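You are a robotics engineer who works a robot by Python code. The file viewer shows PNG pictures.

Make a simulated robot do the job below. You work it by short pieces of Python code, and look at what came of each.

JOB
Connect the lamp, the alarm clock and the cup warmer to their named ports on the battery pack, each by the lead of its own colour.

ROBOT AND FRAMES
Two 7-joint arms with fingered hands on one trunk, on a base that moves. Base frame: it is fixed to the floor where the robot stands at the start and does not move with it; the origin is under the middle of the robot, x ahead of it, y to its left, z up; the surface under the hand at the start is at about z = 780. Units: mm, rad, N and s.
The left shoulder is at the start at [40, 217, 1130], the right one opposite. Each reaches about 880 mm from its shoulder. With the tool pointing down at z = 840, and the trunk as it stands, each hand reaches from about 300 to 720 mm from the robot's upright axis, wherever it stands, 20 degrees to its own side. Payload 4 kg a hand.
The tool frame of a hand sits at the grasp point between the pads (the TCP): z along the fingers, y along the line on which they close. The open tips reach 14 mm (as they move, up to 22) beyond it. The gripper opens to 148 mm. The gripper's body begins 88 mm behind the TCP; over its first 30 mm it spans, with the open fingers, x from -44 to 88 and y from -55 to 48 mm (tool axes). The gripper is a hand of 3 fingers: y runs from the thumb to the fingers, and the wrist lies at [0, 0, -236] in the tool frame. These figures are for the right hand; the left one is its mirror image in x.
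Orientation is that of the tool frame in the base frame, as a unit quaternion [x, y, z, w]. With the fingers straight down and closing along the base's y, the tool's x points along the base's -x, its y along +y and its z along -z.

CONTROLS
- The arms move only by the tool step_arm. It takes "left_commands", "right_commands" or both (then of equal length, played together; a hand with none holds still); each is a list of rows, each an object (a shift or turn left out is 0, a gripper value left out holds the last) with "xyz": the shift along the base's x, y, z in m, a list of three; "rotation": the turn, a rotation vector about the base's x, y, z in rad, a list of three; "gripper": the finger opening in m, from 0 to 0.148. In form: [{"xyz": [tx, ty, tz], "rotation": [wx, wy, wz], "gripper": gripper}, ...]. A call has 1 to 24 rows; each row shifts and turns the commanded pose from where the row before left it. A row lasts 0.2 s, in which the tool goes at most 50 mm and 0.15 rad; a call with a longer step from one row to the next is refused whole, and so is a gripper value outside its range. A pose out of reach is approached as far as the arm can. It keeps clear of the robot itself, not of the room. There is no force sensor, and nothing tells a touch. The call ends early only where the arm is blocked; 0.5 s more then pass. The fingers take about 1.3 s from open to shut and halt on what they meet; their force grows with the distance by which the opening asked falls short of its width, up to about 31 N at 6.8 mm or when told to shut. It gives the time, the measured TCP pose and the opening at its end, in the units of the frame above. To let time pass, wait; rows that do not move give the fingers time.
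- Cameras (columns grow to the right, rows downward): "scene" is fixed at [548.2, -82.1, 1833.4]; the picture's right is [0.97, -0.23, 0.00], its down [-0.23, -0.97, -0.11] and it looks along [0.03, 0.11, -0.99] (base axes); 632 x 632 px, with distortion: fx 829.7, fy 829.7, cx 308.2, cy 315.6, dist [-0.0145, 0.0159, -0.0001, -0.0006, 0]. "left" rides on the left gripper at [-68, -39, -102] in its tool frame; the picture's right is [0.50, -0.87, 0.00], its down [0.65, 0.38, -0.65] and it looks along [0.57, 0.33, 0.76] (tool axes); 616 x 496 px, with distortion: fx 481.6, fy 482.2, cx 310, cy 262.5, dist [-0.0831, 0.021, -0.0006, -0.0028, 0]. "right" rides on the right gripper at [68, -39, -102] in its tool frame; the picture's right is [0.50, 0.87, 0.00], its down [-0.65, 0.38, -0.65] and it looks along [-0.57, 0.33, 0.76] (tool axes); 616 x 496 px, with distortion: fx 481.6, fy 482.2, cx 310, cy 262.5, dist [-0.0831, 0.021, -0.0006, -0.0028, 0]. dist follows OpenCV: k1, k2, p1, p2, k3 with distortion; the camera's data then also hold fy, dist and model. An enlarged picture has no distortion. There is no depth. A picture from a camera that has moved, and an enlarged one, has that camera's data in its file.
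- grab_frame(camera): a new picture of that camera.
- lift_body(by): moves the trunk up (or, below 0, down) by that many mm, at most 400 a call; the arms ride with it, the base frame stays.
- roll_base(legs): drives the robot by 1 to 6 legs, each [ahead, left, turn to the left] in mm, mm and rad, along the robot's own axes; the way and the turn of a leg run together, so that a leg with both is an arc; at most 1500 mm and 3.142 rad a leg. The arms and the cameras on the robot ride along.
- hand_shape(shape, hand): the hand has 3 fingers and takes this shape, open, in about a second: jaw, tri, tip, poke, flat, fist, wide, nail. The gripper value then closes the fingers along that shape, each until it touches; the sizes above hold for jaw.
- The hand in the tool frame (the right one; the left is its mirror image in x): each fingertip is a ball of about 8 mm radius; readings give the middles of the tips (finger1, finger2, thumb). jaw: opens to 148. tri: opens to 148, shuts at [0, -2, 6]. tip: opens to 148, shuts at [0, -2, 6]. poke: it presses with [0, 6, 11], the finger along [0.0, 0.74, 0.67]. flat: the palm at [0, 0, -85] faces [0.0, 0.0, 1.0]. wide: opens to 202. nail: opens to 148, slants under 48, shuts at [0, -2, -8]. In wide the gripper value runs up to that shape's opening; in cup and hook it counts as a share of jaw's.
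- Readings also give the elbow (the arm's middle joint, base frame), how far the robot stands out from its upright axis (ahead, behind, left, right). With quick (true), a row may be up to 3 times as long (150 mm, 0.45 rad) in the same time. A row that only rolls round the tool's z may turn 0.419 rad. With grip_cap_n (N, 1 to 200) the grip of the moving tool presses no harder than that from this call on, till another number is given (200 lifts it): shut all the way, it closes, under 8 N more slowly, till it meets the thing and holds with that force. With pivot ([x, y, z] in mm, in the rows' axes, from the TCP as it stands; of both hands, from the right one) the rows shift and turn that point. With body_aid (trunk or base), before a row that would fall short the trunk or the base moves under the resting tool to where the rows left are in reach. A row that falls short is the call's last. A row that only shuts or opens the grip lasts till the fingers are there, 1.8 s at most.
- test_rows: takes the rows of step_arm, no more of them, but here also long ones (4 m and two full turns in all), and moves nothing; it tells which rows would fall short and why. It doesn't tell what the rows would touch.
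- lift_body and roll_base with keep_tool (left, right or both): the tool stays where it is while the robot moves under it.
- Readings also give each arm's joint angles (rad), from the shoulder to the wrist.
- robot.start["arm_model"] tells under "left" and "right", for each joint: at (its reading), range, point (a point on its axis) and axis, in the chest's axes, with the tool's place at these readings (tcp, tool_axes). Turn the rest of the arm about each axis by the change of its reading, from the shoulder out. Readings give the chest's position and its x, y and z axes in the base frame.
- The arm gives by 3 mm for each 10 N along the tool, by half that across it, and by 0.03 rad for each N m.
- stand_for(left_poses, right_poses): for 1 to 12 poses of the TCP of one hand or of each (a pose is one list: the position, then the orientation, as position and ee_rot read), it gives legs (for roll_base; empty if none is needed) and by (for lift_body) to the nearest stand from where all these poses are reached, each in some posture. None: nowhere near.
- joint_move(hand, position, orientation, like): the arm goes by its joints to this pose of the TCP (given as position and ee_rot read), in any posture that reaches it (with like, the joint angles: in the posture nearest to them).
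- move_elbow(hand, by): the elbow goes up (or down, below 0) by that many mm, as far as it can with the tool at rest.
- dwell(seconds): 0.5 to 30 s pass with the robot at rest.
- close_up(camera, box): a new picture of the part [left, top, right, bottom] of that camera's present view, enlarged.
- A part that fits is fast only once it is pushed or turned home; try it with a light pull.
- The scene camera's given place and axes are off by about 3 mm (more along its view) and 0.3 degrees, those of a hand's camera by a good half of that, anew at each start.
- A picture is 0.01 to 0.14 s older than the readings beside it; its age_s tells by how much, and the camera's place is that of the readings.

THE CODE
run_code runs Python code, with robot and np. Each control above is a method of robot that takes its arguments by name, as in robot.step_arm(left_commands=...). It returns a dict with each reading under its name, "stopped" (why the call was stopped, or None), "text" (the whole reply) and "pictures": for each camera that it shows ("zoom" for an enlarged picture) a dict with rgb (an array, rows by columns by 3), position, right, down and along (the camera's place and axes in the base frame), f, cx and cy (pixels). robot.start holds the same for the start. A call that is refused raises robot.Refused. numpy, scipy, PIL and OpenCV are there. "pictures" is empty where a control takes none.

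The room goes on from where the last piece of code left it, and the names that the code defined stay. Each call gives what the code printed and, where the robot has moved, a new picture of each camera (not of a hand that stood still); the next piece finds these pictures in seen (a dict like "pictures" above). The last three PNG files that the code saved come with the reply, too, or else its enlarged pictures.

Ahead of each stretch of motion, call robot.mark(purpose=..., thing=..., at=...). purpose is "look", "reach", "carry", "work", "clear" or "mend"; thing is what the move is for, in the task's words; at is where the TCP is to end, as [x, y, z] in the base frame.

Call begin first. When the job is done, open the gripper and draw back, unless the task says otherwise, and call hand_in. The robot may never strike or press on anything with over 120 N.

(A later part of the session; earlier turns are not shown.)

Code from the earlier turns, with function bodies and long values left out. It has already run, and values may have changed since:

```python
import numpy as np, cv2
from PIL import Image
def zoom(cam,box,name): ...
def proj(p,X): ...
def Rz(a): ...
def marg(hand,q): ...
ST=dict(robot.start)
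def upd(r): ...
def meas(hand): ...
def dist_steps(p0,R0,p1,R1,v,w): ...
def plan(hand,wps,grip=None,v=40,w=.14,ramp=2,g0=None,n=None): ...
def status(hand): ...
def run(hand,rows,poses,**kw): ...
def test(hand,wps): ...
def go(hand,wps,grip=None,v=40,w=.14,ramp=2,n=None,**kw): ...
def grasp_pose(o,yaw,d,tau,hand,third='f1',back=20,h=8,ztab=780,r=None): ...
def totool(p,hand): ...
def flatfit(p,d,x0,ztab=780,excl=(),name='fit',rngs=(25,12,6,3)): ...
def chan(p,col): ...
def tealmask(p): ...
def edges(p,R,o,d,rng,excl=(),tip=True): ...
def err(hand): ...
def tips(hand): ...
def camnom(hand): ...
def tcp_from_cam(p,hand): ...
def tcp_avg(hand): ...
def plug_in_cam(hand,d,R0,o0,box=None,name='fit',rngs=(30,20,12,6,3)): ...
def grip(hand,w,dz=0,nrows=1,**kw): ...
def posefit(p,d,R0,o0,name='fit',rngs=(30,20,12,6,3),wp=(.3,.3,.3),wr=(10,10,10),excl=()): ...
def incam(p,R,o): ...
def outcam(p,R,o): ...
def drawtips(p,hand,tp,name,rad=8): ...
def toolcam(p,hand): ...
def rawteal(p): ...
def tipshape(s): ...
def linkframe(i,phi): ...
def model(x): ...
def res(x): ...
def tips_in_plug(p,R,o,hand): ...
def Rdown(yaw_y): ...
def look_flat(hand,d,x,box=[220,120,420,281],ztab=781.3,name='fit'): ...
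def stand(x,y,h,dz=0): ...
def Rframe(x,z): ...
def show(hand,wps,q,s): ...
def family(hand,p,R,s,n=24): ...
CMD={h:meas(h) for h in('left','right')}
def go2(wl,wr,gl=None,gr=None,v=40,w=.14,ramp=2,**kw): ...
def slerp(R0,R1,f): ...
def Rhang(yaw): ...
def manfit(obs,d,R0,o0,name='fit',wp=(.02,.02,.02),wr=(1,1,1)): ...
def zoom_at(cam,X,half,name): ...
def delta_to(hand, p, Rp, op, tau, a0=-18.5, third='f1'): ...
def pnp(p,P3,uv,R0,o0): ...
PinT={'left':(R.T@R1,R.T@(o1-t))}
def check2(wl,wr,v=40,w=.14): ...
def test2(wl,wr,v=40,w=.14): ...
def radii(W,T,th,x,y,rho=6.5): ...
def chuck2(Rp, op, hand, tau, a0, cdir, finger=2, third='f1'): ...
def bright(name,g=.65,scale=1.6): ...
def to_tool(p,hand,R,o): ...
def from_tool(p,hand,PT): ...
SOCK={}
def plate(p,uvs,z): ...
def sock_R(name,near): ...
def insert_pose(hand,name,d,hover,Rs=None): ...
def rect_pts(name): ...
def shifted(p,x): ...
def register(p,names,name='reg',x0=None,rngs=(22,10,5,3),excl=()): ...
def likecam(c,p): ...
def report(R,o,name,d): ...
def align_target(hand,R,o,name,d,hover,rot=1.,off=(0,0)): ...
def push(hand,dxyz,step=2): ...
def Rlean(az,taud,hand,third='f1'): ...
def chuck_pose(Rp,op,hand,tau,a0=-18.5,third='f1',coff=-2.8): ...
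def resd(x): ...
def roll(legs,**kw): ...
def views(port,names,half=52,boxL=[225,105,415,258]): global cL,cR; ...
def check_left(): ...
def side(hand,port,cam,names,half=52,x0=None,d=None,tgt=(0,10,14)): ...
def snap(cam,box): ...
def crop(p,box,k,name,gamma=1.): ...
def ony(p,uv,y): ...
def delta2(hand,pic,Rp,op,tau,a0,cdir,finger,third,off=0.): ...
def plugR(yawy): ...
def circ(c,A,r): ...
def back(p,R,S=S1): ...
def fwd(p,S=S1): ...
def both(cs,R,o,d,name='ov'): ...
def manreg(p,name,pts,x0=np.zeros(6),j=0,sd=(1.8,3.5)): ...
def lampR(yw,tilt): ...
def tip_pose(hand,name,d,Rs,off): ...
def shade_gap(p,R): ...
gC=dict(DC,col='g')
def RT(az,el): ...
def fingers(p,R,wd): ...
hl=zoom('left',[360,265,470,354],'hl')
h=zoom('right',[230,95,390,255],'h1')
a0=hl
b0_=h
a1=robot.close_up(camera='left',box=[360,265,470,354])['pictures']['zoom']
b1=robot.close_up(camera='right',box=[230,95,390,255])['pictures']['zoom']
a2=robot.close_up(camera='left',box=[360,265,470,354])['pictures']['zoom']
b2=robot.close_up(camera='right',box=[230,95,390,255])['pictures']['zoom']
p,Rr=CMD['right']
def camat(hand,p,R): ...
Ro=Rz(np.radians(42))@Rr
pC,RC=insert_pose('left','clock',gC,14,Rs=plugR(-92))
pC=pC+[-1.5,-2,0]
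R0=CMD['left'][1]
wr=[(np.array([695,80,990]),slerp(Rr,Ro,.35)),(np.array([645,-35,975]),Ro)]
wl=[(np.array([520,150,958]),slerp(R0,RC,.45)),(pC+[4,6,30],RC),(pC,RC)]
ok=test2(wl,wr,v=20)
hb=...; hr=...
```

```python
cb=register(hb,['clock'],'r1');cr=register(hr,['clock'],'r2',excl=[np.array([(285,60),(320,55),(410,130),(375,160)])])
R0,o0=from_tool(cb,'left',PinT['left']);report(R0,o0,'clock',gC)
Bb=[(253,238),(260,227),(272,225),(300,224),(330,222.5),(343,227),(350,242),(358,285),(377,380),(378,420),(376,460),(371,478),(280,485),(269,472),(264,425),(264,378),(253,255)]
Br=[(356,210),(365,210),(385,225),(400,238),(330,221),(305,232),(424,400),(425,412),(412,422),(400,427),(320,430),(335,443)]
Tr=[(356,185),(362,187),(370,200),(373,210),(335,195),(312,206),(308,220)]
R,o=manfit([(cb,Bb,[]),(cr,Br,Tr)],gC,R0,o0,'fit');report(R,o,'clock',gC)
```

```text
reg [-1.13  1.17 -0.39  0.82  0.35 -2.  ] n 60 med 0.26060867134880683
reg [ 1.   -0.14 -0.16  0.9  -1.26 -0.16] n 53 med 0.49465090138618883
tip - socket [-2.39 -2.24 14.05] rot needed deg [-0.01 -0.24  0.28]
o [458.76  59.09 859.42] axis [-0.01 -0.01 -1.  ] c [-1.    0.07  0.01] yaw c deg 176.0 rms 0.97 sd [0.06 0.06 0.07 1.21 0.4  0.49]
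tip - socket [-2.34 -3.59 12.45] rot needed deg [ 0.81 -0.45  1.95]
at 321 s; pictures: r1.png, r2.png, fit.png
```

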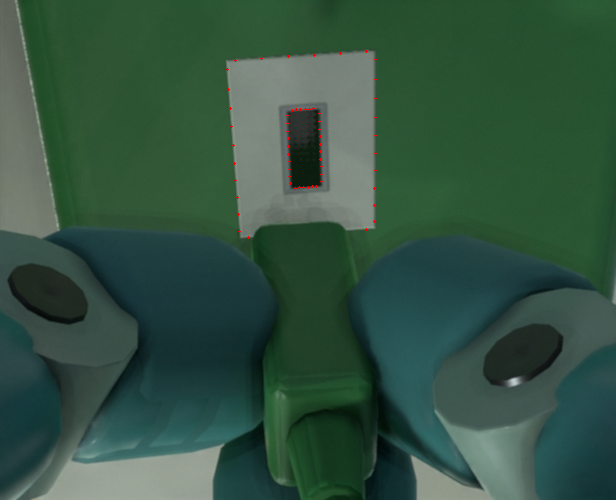

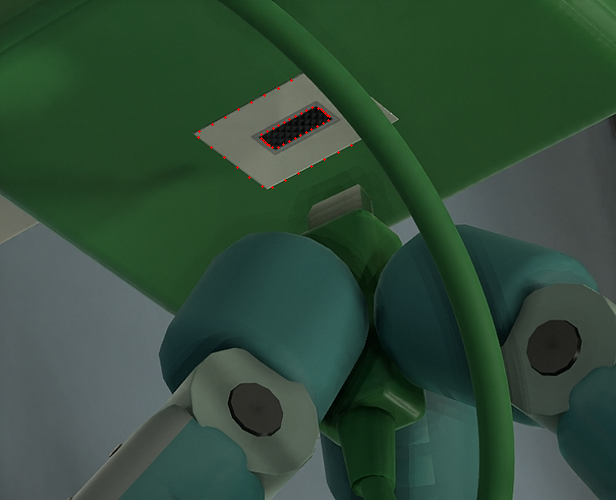

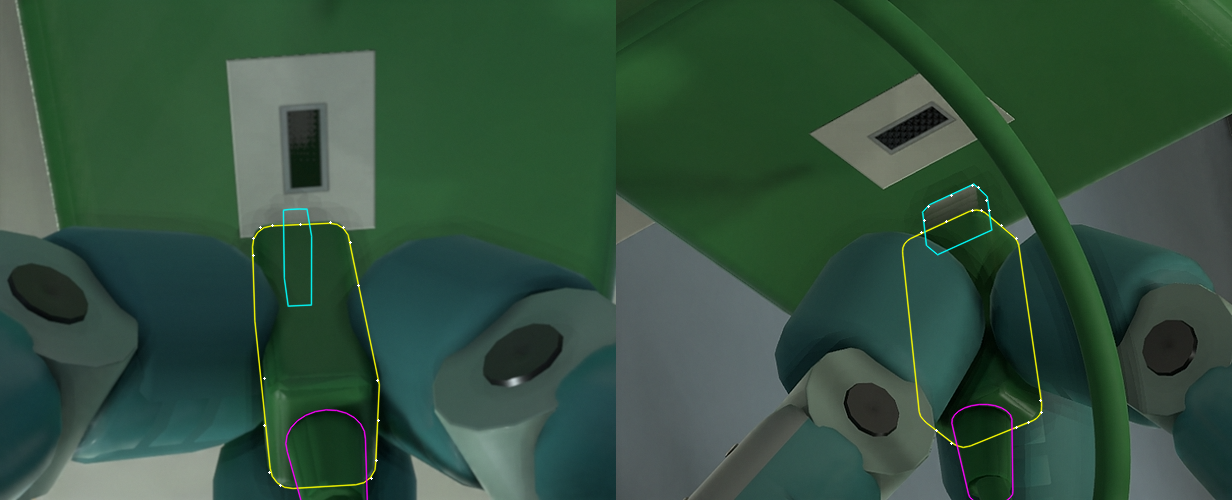

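```python
PinT['left']=to_tool(cb,'left',R,o)
p,Rn,Re,oe=align_target('left',R,o,'clock',gC,2,rot=.7)
go('left',[(p,Rn)],v=5,w=.03,ramp=0);upd(robot.dwell(seconds=.5))
hb=zoom('left',[220,80,400,255],'h1');hr=zoom_at('right',SOCK['clock']+[0,0,15],52,'hr')
cb=register(hb,['clock'],None,excl=[np.array([(275,205),(345,205),(380,500),(250,500)])])
cr=register(likecam(cr,hr),['clock'],None,x0=np.zeros(6),rngs=(6,4,3),excl=[np.array([(270,140),(330,95),(345,55),(470,150),(400,260),(280,260)])])
both([cb,cr],Re,oe,gC)
R1,o1=from_tool(cb,'left',PinT['left']);report(R1,o1,'clock',gC)
```

```text
left pos [460.5  59.  871. ] err [-0.05 -0.13 -0.98] rot err [-6.15  0.93 -7.33] mrad w 8.5 tips [[-10.6, 5.6, 4.4], [5.7, 3.6, 4.4], [-0.2, -10.7, 4.5]] 
  q [1.623, -0.042, -1.684, 1.768, 2.03, -1.628, -1.105] elbow [276.2, 294.8, 1142.0] t 322.2
h1 (500, 616, 3) {'position': array([456.1, 141.1, 969.4]), 'right': array([ 0.99, -0.05,  0.09]), 'down': array([-0.09, -0.72,  0.68]), 'along': array([ 0.03, -0.69, -0.72]), 'f': 1357.8, 'cx': 306.9, 'cy': 521.7, 'age_s': 0.018}
reg [-1.02  1.05  0.39  0.98  0.09 -0.62] n 27 med 0.5198249542899082
reg [-0.14 -0.01  0.06 -0.14 -0.15 -0.2 ] n 20 med 0.26880795992176276
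tip - socket [0.19 0.42 1.43] rot needed deg [0.34 0.   0.79]
at 323 s; pictures: scene, left, h1.png, hr.png, ov.png
```

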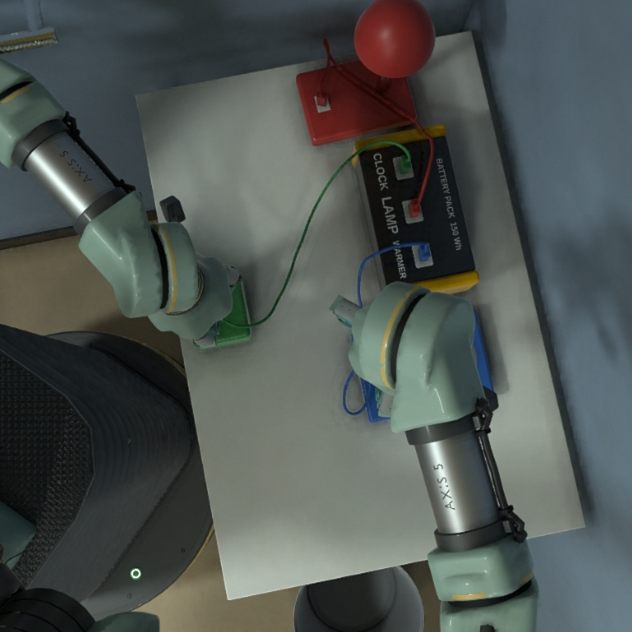

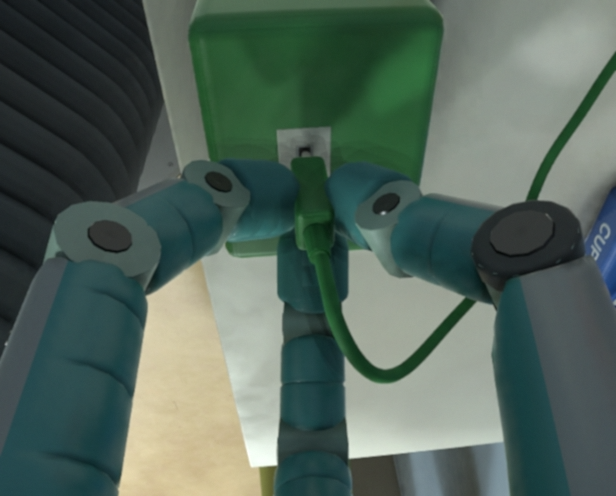

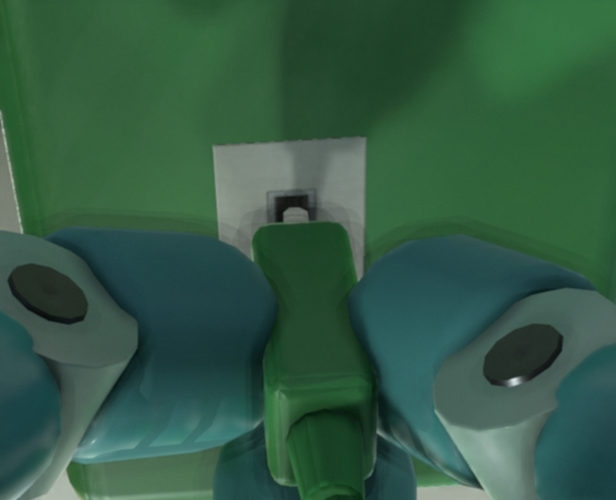

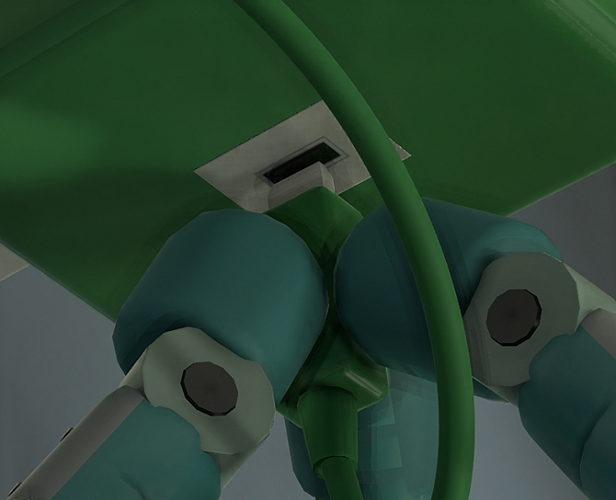

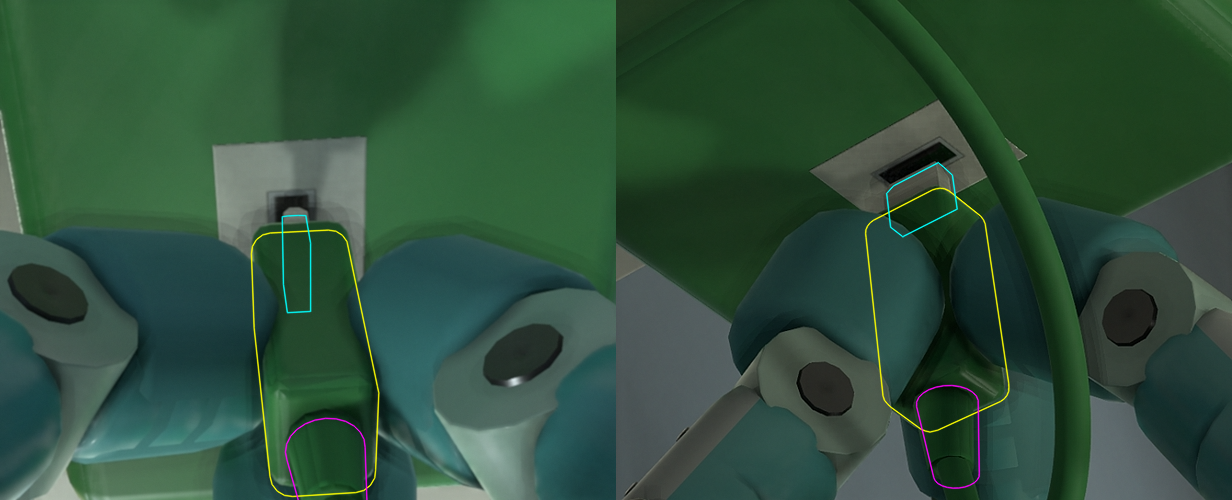

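```python
robot.mark(purpose='work',thing='press green small plug into the alarm clock socket',at=[float(x) for x in CMD['left'][0]+[0,0,-10]])
p=CMD['left'][0]
go('left',[(p+[-.15,-.4,-1],None),(p+[-.15,-.4,-7],None)],v=1.5,ramp=0)
hb=zoom('left',[220,95,400,270],'h1');hr=zoom_at('right',SOCK['clock']+[0,0,15],52,'hr')
```

```text
left pos [460.6  58.  867.8] err [ 0.2  -0.73  2.82] rot err [-4.7  -4.65 -9.9 ] mrad w 8.6 tips [[-10.6, 5.6, 4.4], [5.7, 3.6, 4.4], [-0.2, -10.7, 4.5]] 
  q [1.614, -0.044, -1.688, 1.77, 2.016, -1.625, -1.103] elbow [275.2, 291.6, 1140.2] t 323.9
h1 (500, 616, 3) {'position': array([455.4, 140.8, 965.6]), 'right': array([ 0.99, -0.05,  0.09]), 'down': array([-0.1 , -0.72,  0.68]), 'along': array([ 0.04, -0.69, -0.72]), 'f': 1361.1, 'cx': 307.0, 'cy': 479.1, 'age_s': 0.024}
at 324 s; pictures: scene, left, h1.png, hr.png
```

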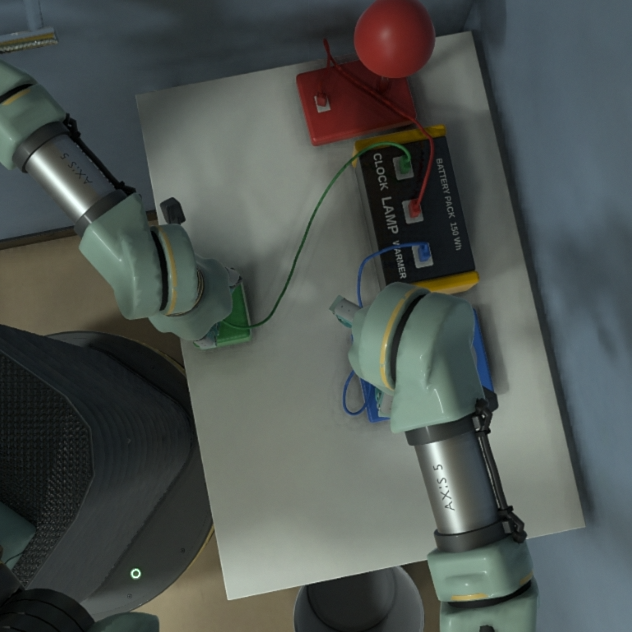

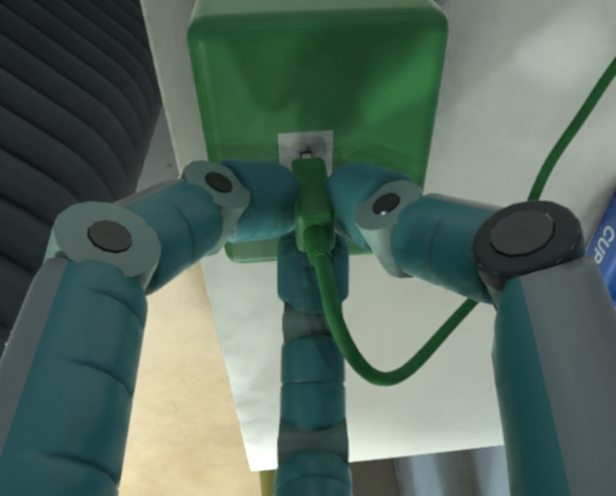

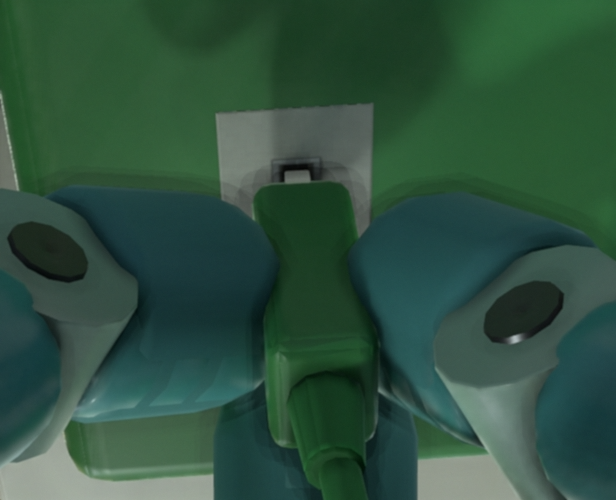

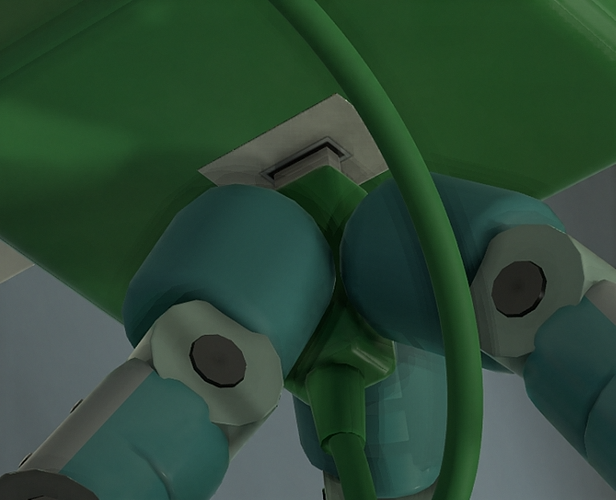

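```python
p=CMD['left'][0]
go('left',[(p+[0,0,-10],None)],v=1.5,ramp=0,grip=0,grip_cap_n=18)
hb=zoom('left',[220,95,400,270],'h1');hr=zoom('right',[365,285,469,369],'hr')
```

```text
left pos [461.7  57.8 861.2] err [ 1.3  -0.93  6.22] rot err [-3.09 -5.59 -7.06] mrad w 8.6 tips [[-9.3, 7.8, 4.6], [5.7, 4.1, 2.6], [0.3, -9.8, 5.1]] 
  q [1.6, -0.045, -1.695, 1.765, 2.0, -1.621, -1.105] elbow [274.9, 294.5, 1134.7] t 325.6
h1 (500, 616, 3) {'position': array([455.4, 139.5, 959.1]), 'right': array([ 0.99, -0.05,  0.09]), 'down': array([-0.1 , -0.72,  0.68]), 'along': array([ 0.04, -0.69, -0.72]), 'f': 1361.1, 'cx': 307.0, 'cy': 479.1, 'age_s': 0.039}
hr (500, 616, 3) {'position': array([ 693.2, -100.9, 1074.9]), 'right': array([-0.74, -0.67, -0.06]), 'down': array([-0.52,  0.52,  0.68]), 'along': array([-0.42,  0.53, -0.73]), 'f': 2784.2, 'cx': -318.7, 'cy': -127.3, 'age_s': 0.034}
at 326 s; pictures: scene, left, h1.png, hr.png
```

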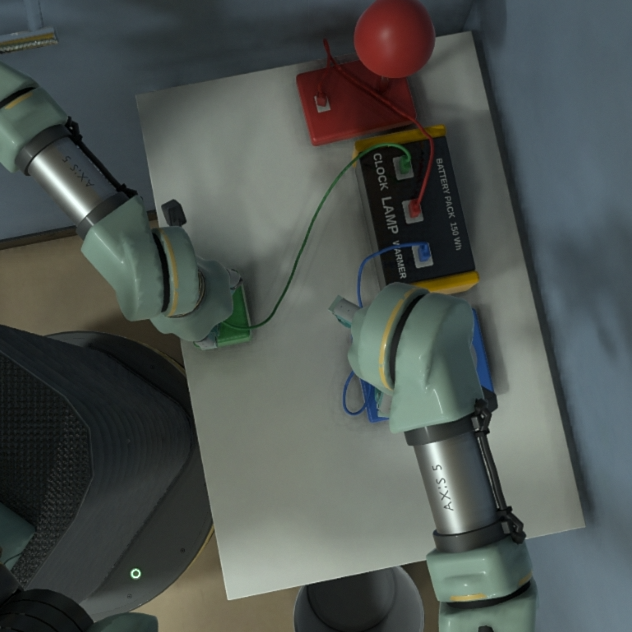

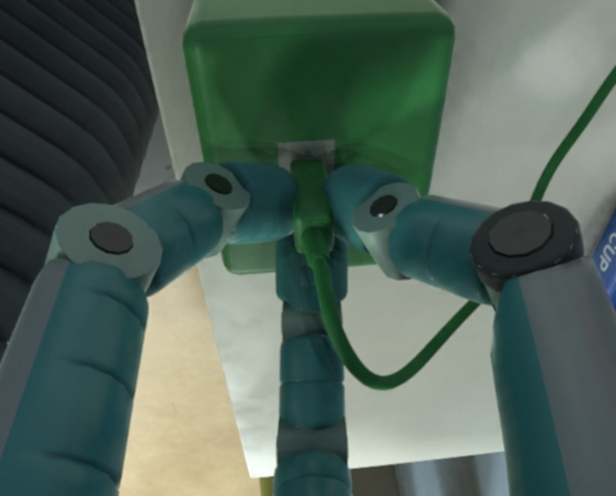

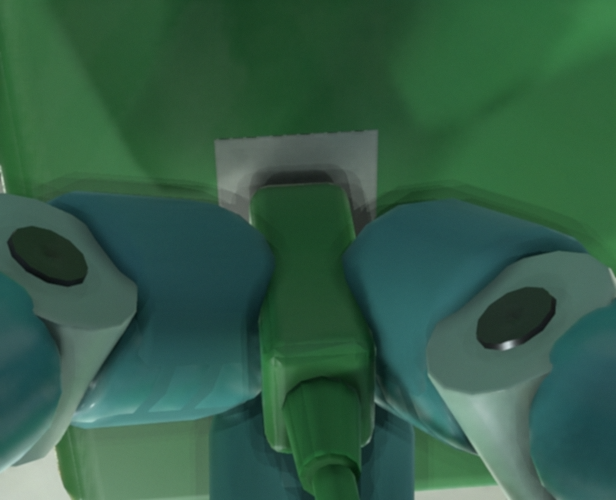

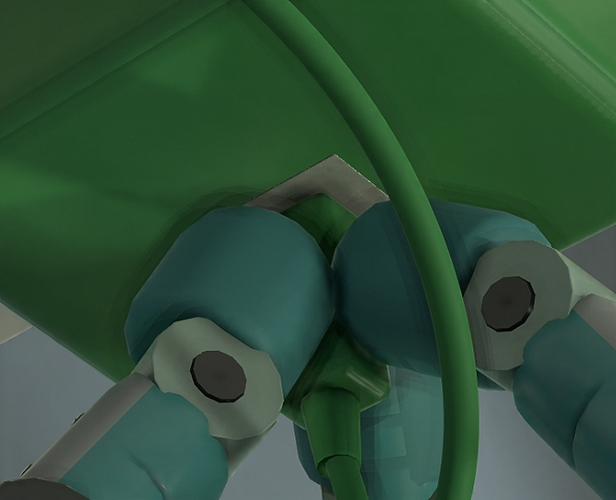

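```python
cb3=manreg(hb,'clock',[(216,150),(217.5,195),(240,138),(300,134),(360,130.5),(377,145),(376,200)],x0=[-1,1.1,0,.9,.2,-1.2],sd=(1,2))
cr3=manreg(hr,'clock',[(255,200),(290,180),(325,160),(345,163),(365,179),(385,195)],x0=[.9,-.15,-.1,.8,-1.4,-.3],sd=(.7,1.5))
Bb=[(250,198),(257,188),(270,185.5),(300,184.5),(328,183),(342,188),(349,203),(356,238),(375,350),(375,390),(373,428),(368,445),(277,452),(266,440),(261,395),(260,345),(250,215)]
Br=[(318,194),(326,195),(342,207),(355,217),(300,203),(282,212),(388,380),(388,392),(376,403),(362,409),(283,412),(298,425)]
R2,o2=manfit([(cb3,Bb,[]),(cr3,Br,[])],gC,Re,SOCK['clock']+[0,0,.5],'fit')
print('front',o2-SOCK['clock'],'axis',R2[:,0])
```

```text
manreg [-0.85  1.26  0.89  0.72  0.   -1.14] 1.081740832267049
manreg [ 0.64  1.31  1.08  3.11  0.13 -1.77] 0.7544826113008709
o [461.01  62.52 840.14] axis [ 0.01  0.01 -1.  ] c [-1.    0.04 -0.01] yaw c deg 177.5 rms 1.05 sd [0.06 0.08 0.08 1.41 0.47 0.78]
front [-0.03 -0.07 -0.04] axis [ 0.01  0.01 -1.  ]
at 326 s; pictures: fit.png
```

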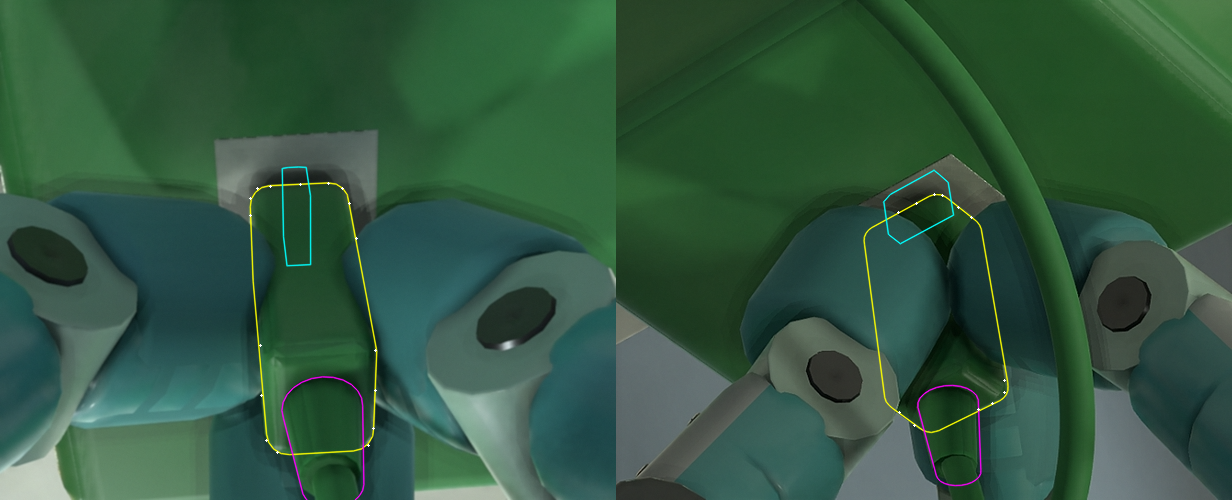

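```python
a0=hr;b0_=hb
push('left',np.array([0,0,-1.5]),step=1.5)
a1=robot.close_up(camera='right',box=[365,285,469,369])['pictures']['zoom'];b1=robot.close_up(camera='left',box=[220,95,400,270])['pictures']['zoom']
robot.mark(purpose='work',thing='light pull on green small plug',at=[float(x) for x in CMD['left'][0]+[0,0,9.5]])
push('left',np.array([0,0,9.5]),step=2.2)
a2=robot.close_up(camera='right',box=[365,285,469,369])['pictures']['zoom'];b2=robot.close_up(camera='left',box=[220,95,400,270])['pictures']['zoom']
Image.fromarray(np.vstack([np.hstack([x['rgb'][130:440,170:470] for x in(a0,a1,a2)]),np.hstack([x['rgb'][100:330,160:460] for x in(b0_,b1,b2)])])).save('cmp.png')
```

```text
left pos [461.6  57.7 860.9] err [ 1.2  -1.03  7.42] rot err [-3.09 -5.59 -7.06] mrad w 8.9 tips [[-9.3, 7.8, 4.6], [5.7, 4.1, 2.6], [0.3, -9.8, 5.1]] 
  q [1.6, -0.045, -1.695, 1.765, 1.997, -1.62, -1.105] elbow [273.3, 293.0, 1133.2] t 326.0
left pos [459.7  57.3 863.2] err [-0.7  -1.43  0.22] rot err [-4.45 -0.11 -7.23] mrad w 8.8 tips [[-10.7, 5.8, 4.0], [5.2, 4.0, 3.2], [-0.1, -11.1, 5.0]] 
  q [1.606, -0.045, -1.695, 1.768, 2.005, -1.621, -1.103] elbow [277.5, 293.9, 1135.4] t 327.3
at 327 s; pictures: scene, cmp.png
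```

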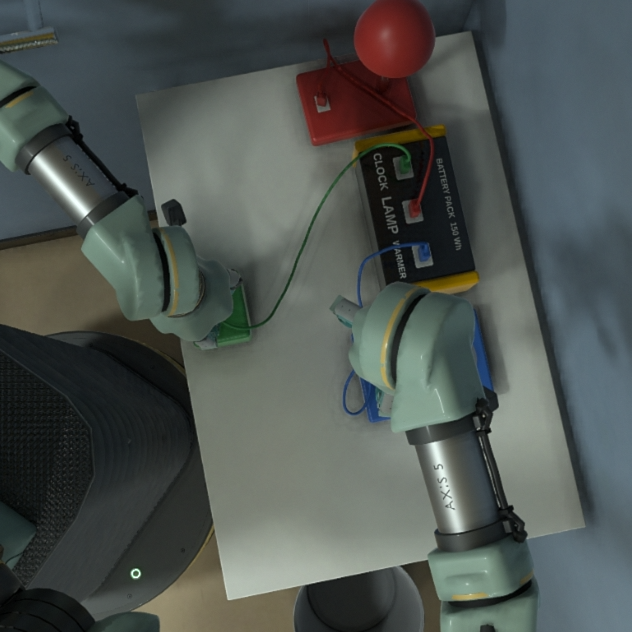

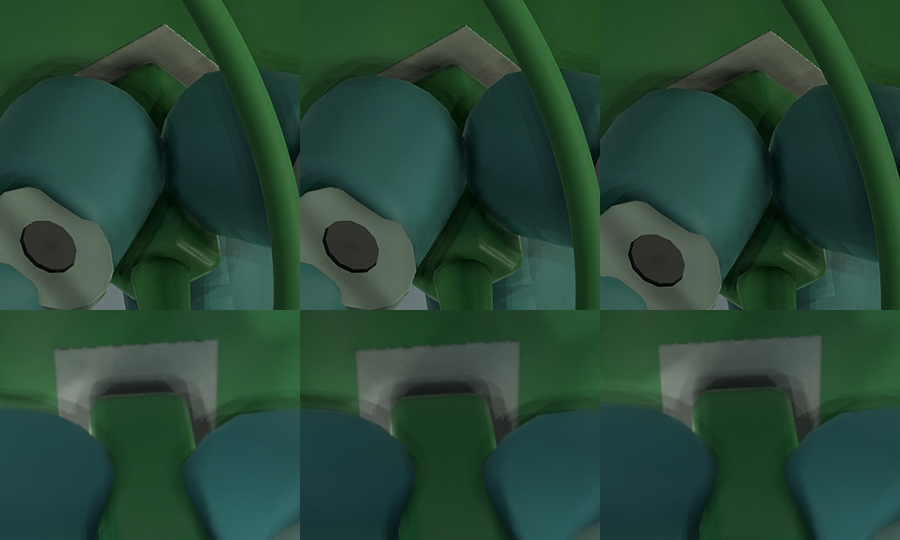

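```python
p,Rl=CMD['left']
wl=[(p+[-2,2,30],Rl),(p+[-14,8,85],Rl),(p+[-18,5,150],Rl)]
show('left',wl,np.array(ST['left_joint angles']),ST)
robot.mark(purpose='clear',thing='green small plug',at=[float(x) for x in wl[-1][0]])
push('left',np.array([0,0,-1.8]),step=2)
grip('left',42)
go('left',wl,v=20,ramp=1)
upd(robot.dwell(seconds=1))
```

```text
[458.4   60.73 892.98] q [ 1.66 -0.03 -1.67  1.76  2.08 -1.64 -1.11] e 0.0 elbow [ 274.77  295.47 1158.05] marg 0.37
   [446.4   66.73 947.98] q [ 1.78  0.   -1.62  1.8   2.22 -1.68 -1.1 ] e 0.0 elbow [ 261.81  301.98 1202.09] marg 0.4
   [ 442.4    63.73 1012.98] q [ 1.92  0.01 -1.55  1.76  2.39 -1.73 -1.11] e 0.0 elbow [ 250.4   294.22 1250.72] marg 0.41
left pos [459.5  57.4 863.2] err [-0.9  -1.33  2.02] rot err [-4.45 -0.11 -7.23] mrad w 8.8 tips [[-10.7, 5.8, 4.0], [5.2, 4.0, 3.2], [-0.1, -11.1, 5.0]] 
  q [1.606, -0.044, -1.695, 1.77, 2.004, -1.62, -1.101] elbow [275.7, 292.0, 1137.7] t 327.6
left pos [459.   58.2 859.4] err [-1.4  -0.53 -1.78] rot err [-6.15  0.93 -7.33] mrad w 42.9 tips [[-25.3, 14.0, 5.9], [23.8, 14.1, 4.5], [-0.1, -28.7, 6.2]] 
  q [1.602, -0.044, -1.696, 1.768, 2.002, -1.62, -1.105] elbow [276.6, 291.1, 1135.7] t 328.8
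left pos [ 442.2   63.6 1013.5] err [-0.2  -0.13  0.52] rot err [-2.74 -1.14 -7.14] mrad w 43.1 tips [[-25.3, 14.0, 5.9], [23.8, 14.1, 4.5], [-0.1, -28.7, 6.2]] 
  q [1.925, 0.01, -1.552, 1.777, 2.396, -1.723, -1.114] elbow [248.2, 293.3, 1252.7] t 331.1
at 332 s; pictures: scene, left
```

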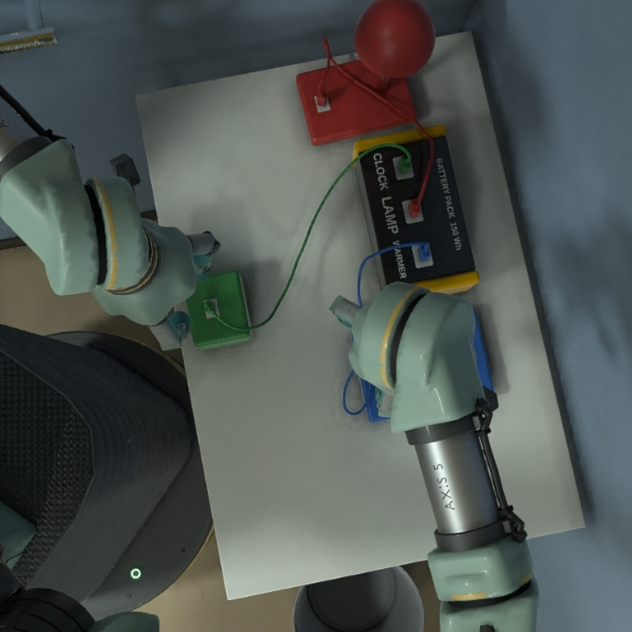

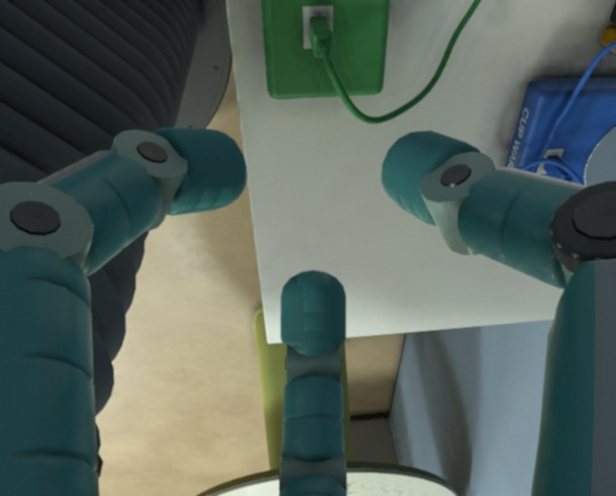

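```python
Rf=Rz(np.radians(-45))@CMD['right'][1]
wr=[(np.array([610,-175,1030]),Rf)];wl=[(CMD['left'][0]+[-5,-5,30],CMD['left'][1])]
check2(wl,wr,v=30)
robot.mark(purpose='clear',thing='both hands, job done',at=[610.,-175.,1030.])
if test2(wl,wr,v=30):
    go2(wl,wr,gl=100,gr=100,v=30)
    sA=zoom('scene',[290,20,490,220],'s1');sB=zoom('scene',[170,200,500,450],'s2')
```

```text
rows 8 tcp dist [229. 230. 234. 242. 252. 263. 277. 286. 291.] 
min arm gap 227.01232742610765 max left elbow y 293.8190230550292 ik err [0. 0.] margins [0.39 0.33]
['every row is in reach']
left pos [ 436.1   59.  1042.8] err [-1.3   0.27 -0.18] rot err [-2.74 -1.14 -7.14] mrad w 97.5 tips [[-48.9, 28.6, 5.7], [50.2, 28.7, 5.5], [0.0, -57.5, 5.4]] 
  q [1.988, 0.01, -1.524, 1.759, 2.477, -1.749, -1.114] elbow [237.2, 287.7, 1278.0] t 334.1
right pos [ 609.5 -175.8 1029.9] err [-0.5 -0.8 -0.1] rot err [-0.51 -4.18 -0.19] mrad w 97.6 tips [[49.9, 28.6, 5.7], [-50.4, 29.7, 6.3], [-0.9, -58.3, 6.3]] 
  q [2.211, 1.396, -1.751, 2.194, -2.135, 2.325, 1.279] elbow [566.6, -447.7, 1176.3] t 334.1
s1 (632, 632, 3) {'position': array([ 548.2,  -82.1, 1833.4]), 'right': array([ 0.97, -0.23,  0.  ]), 'down': array([-0.23, -0.97, -0.11]), 'along': array([ 0.03,  0.11, -0.99]), 'f': 2613.1, 'cx': 57.4, 'cy': 933.0, 'age_s': 0.026}
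s2 (632, 632, 3) {'position': array([ 548.2,  -82.1, 1833.4]), 'right': array([ 0.97, -0.23,  0.  ]), 'down': array([-0.23, -0.97, -0.11]), 'along': array([ 0.03,  0.11, -0.99]), 'f': 1587.3, 'cx': 264.3, 'cy': 297.9, 'age_s': 0.026}
at 334 s; pictures: scene, right, left, s1.png, s2.png
```

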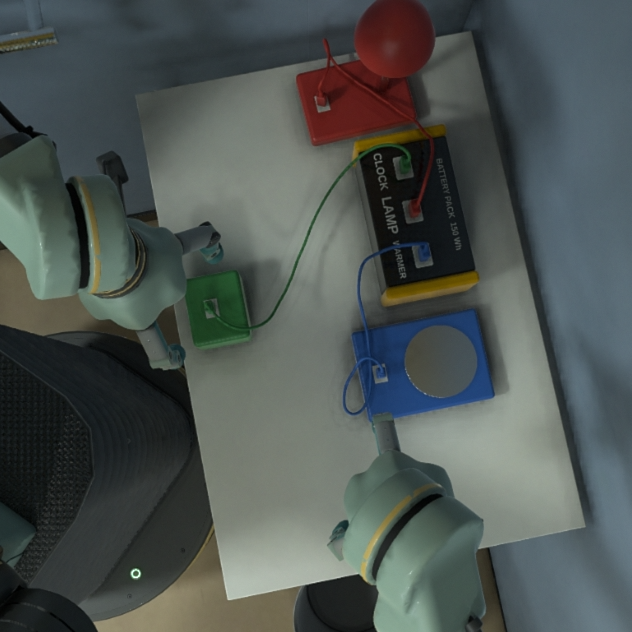

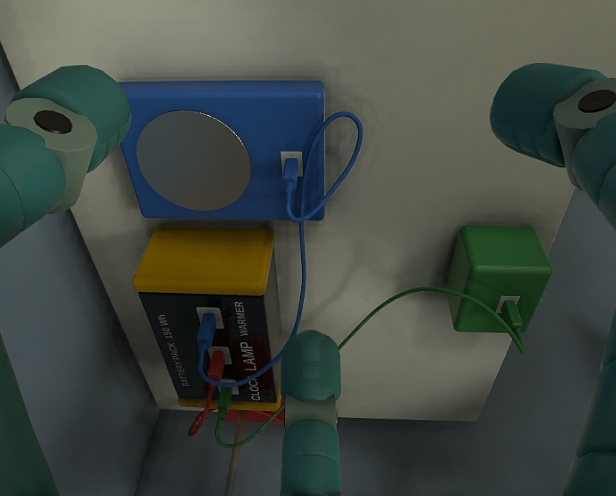

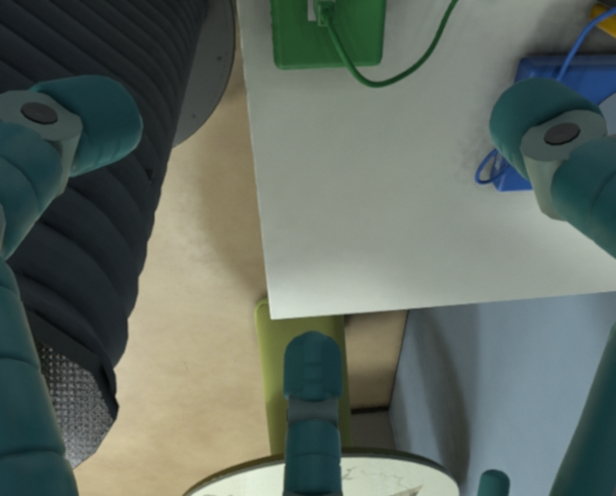

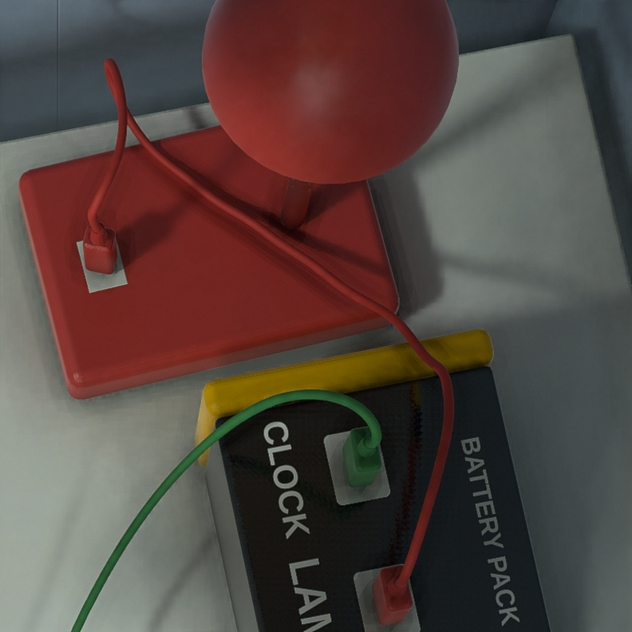

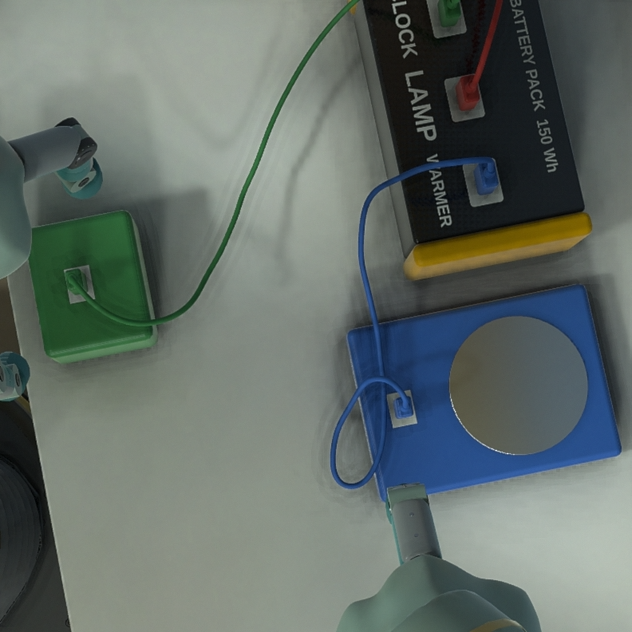

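```python
T_=[]
for n_,half in(('warmer',42),('clock',42),('WARMER',42),('LAMP',42),('CLOCK',42)):
    z=zoom_at('right',SOCK[n_]+[0,0,10],half,'tmp');T_.append(cv2.resize(np.clip(z['rgb']*1.7,0,255).astype(np.uint8),(480,390)))
z=robot.close_up(camera='scene',box=[290,70,355,123])['pictures']['zoom'];T_.append(cv2.resize(z['rgb'],(480,390)))
Image.fromarray(np.vstack([np.hstack(T_[:3]),np.hstack(T_[3:])])).save('plugs.png')
now=robot.grab_frame(camera='scene')['pictures']['scene']['rgb'];st0=robot.start['pictures']['scene']['rgb']
Image.fromarray(np.hstack([st0,now])).save('cmp.png')
```

```text
at 334 s; pictures: tmp.png, plugs.png, cmp.png
```

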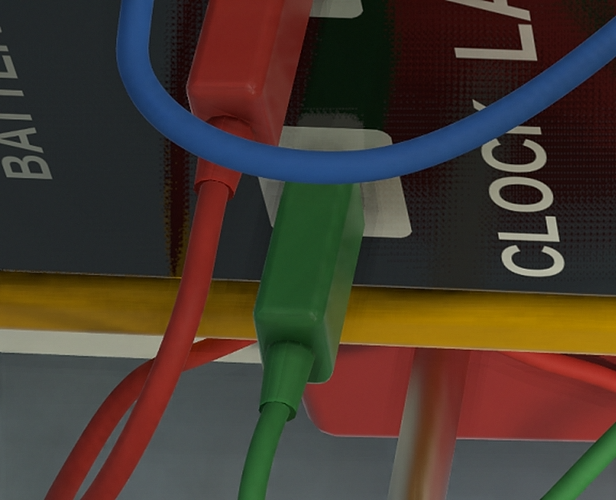

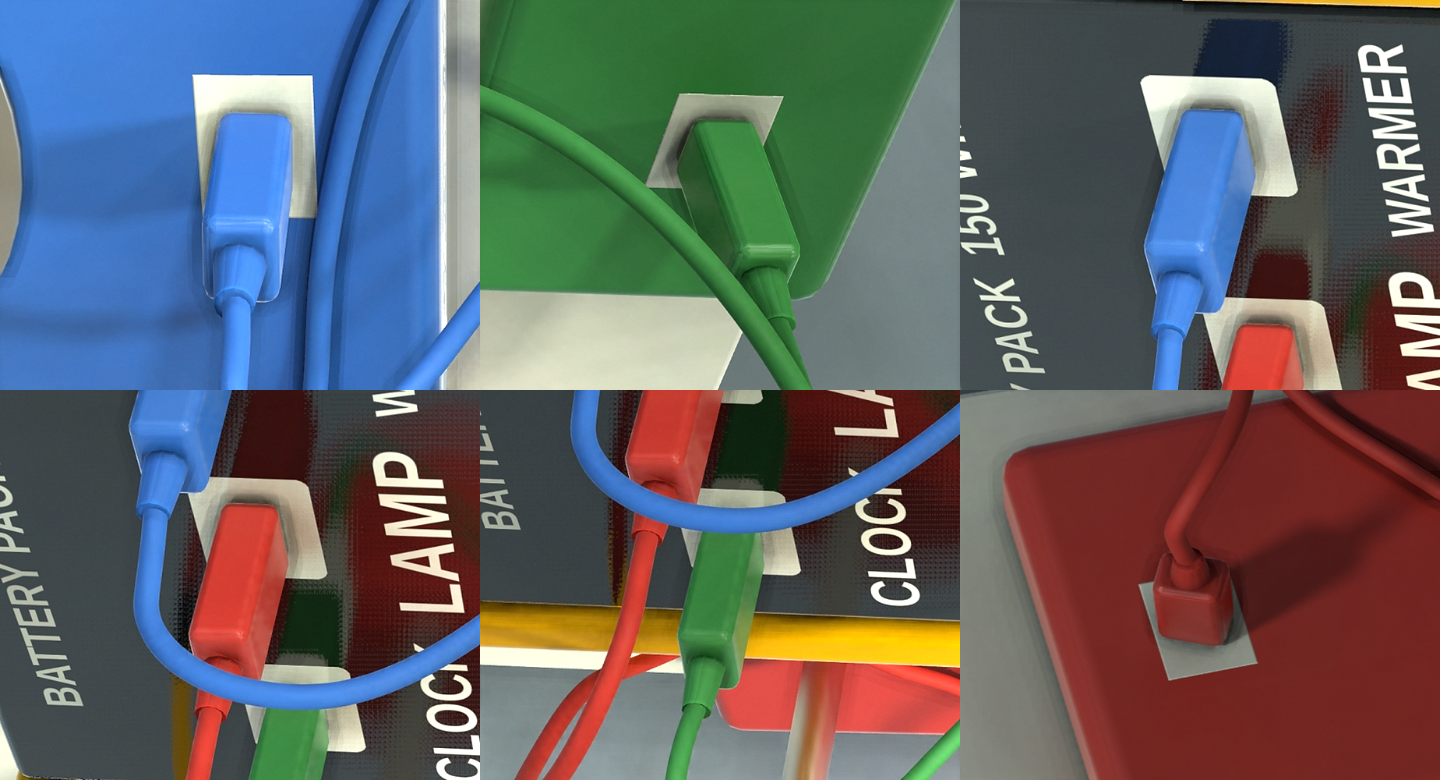

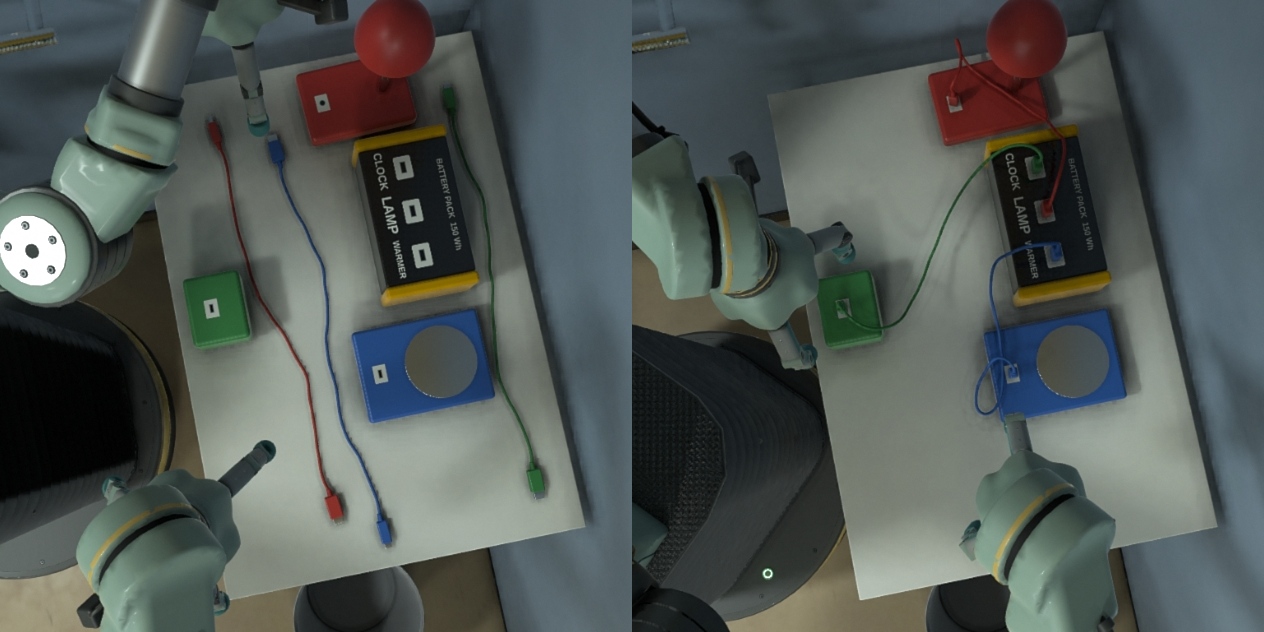

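Request:
hand_in()

```text
Handed in.
```

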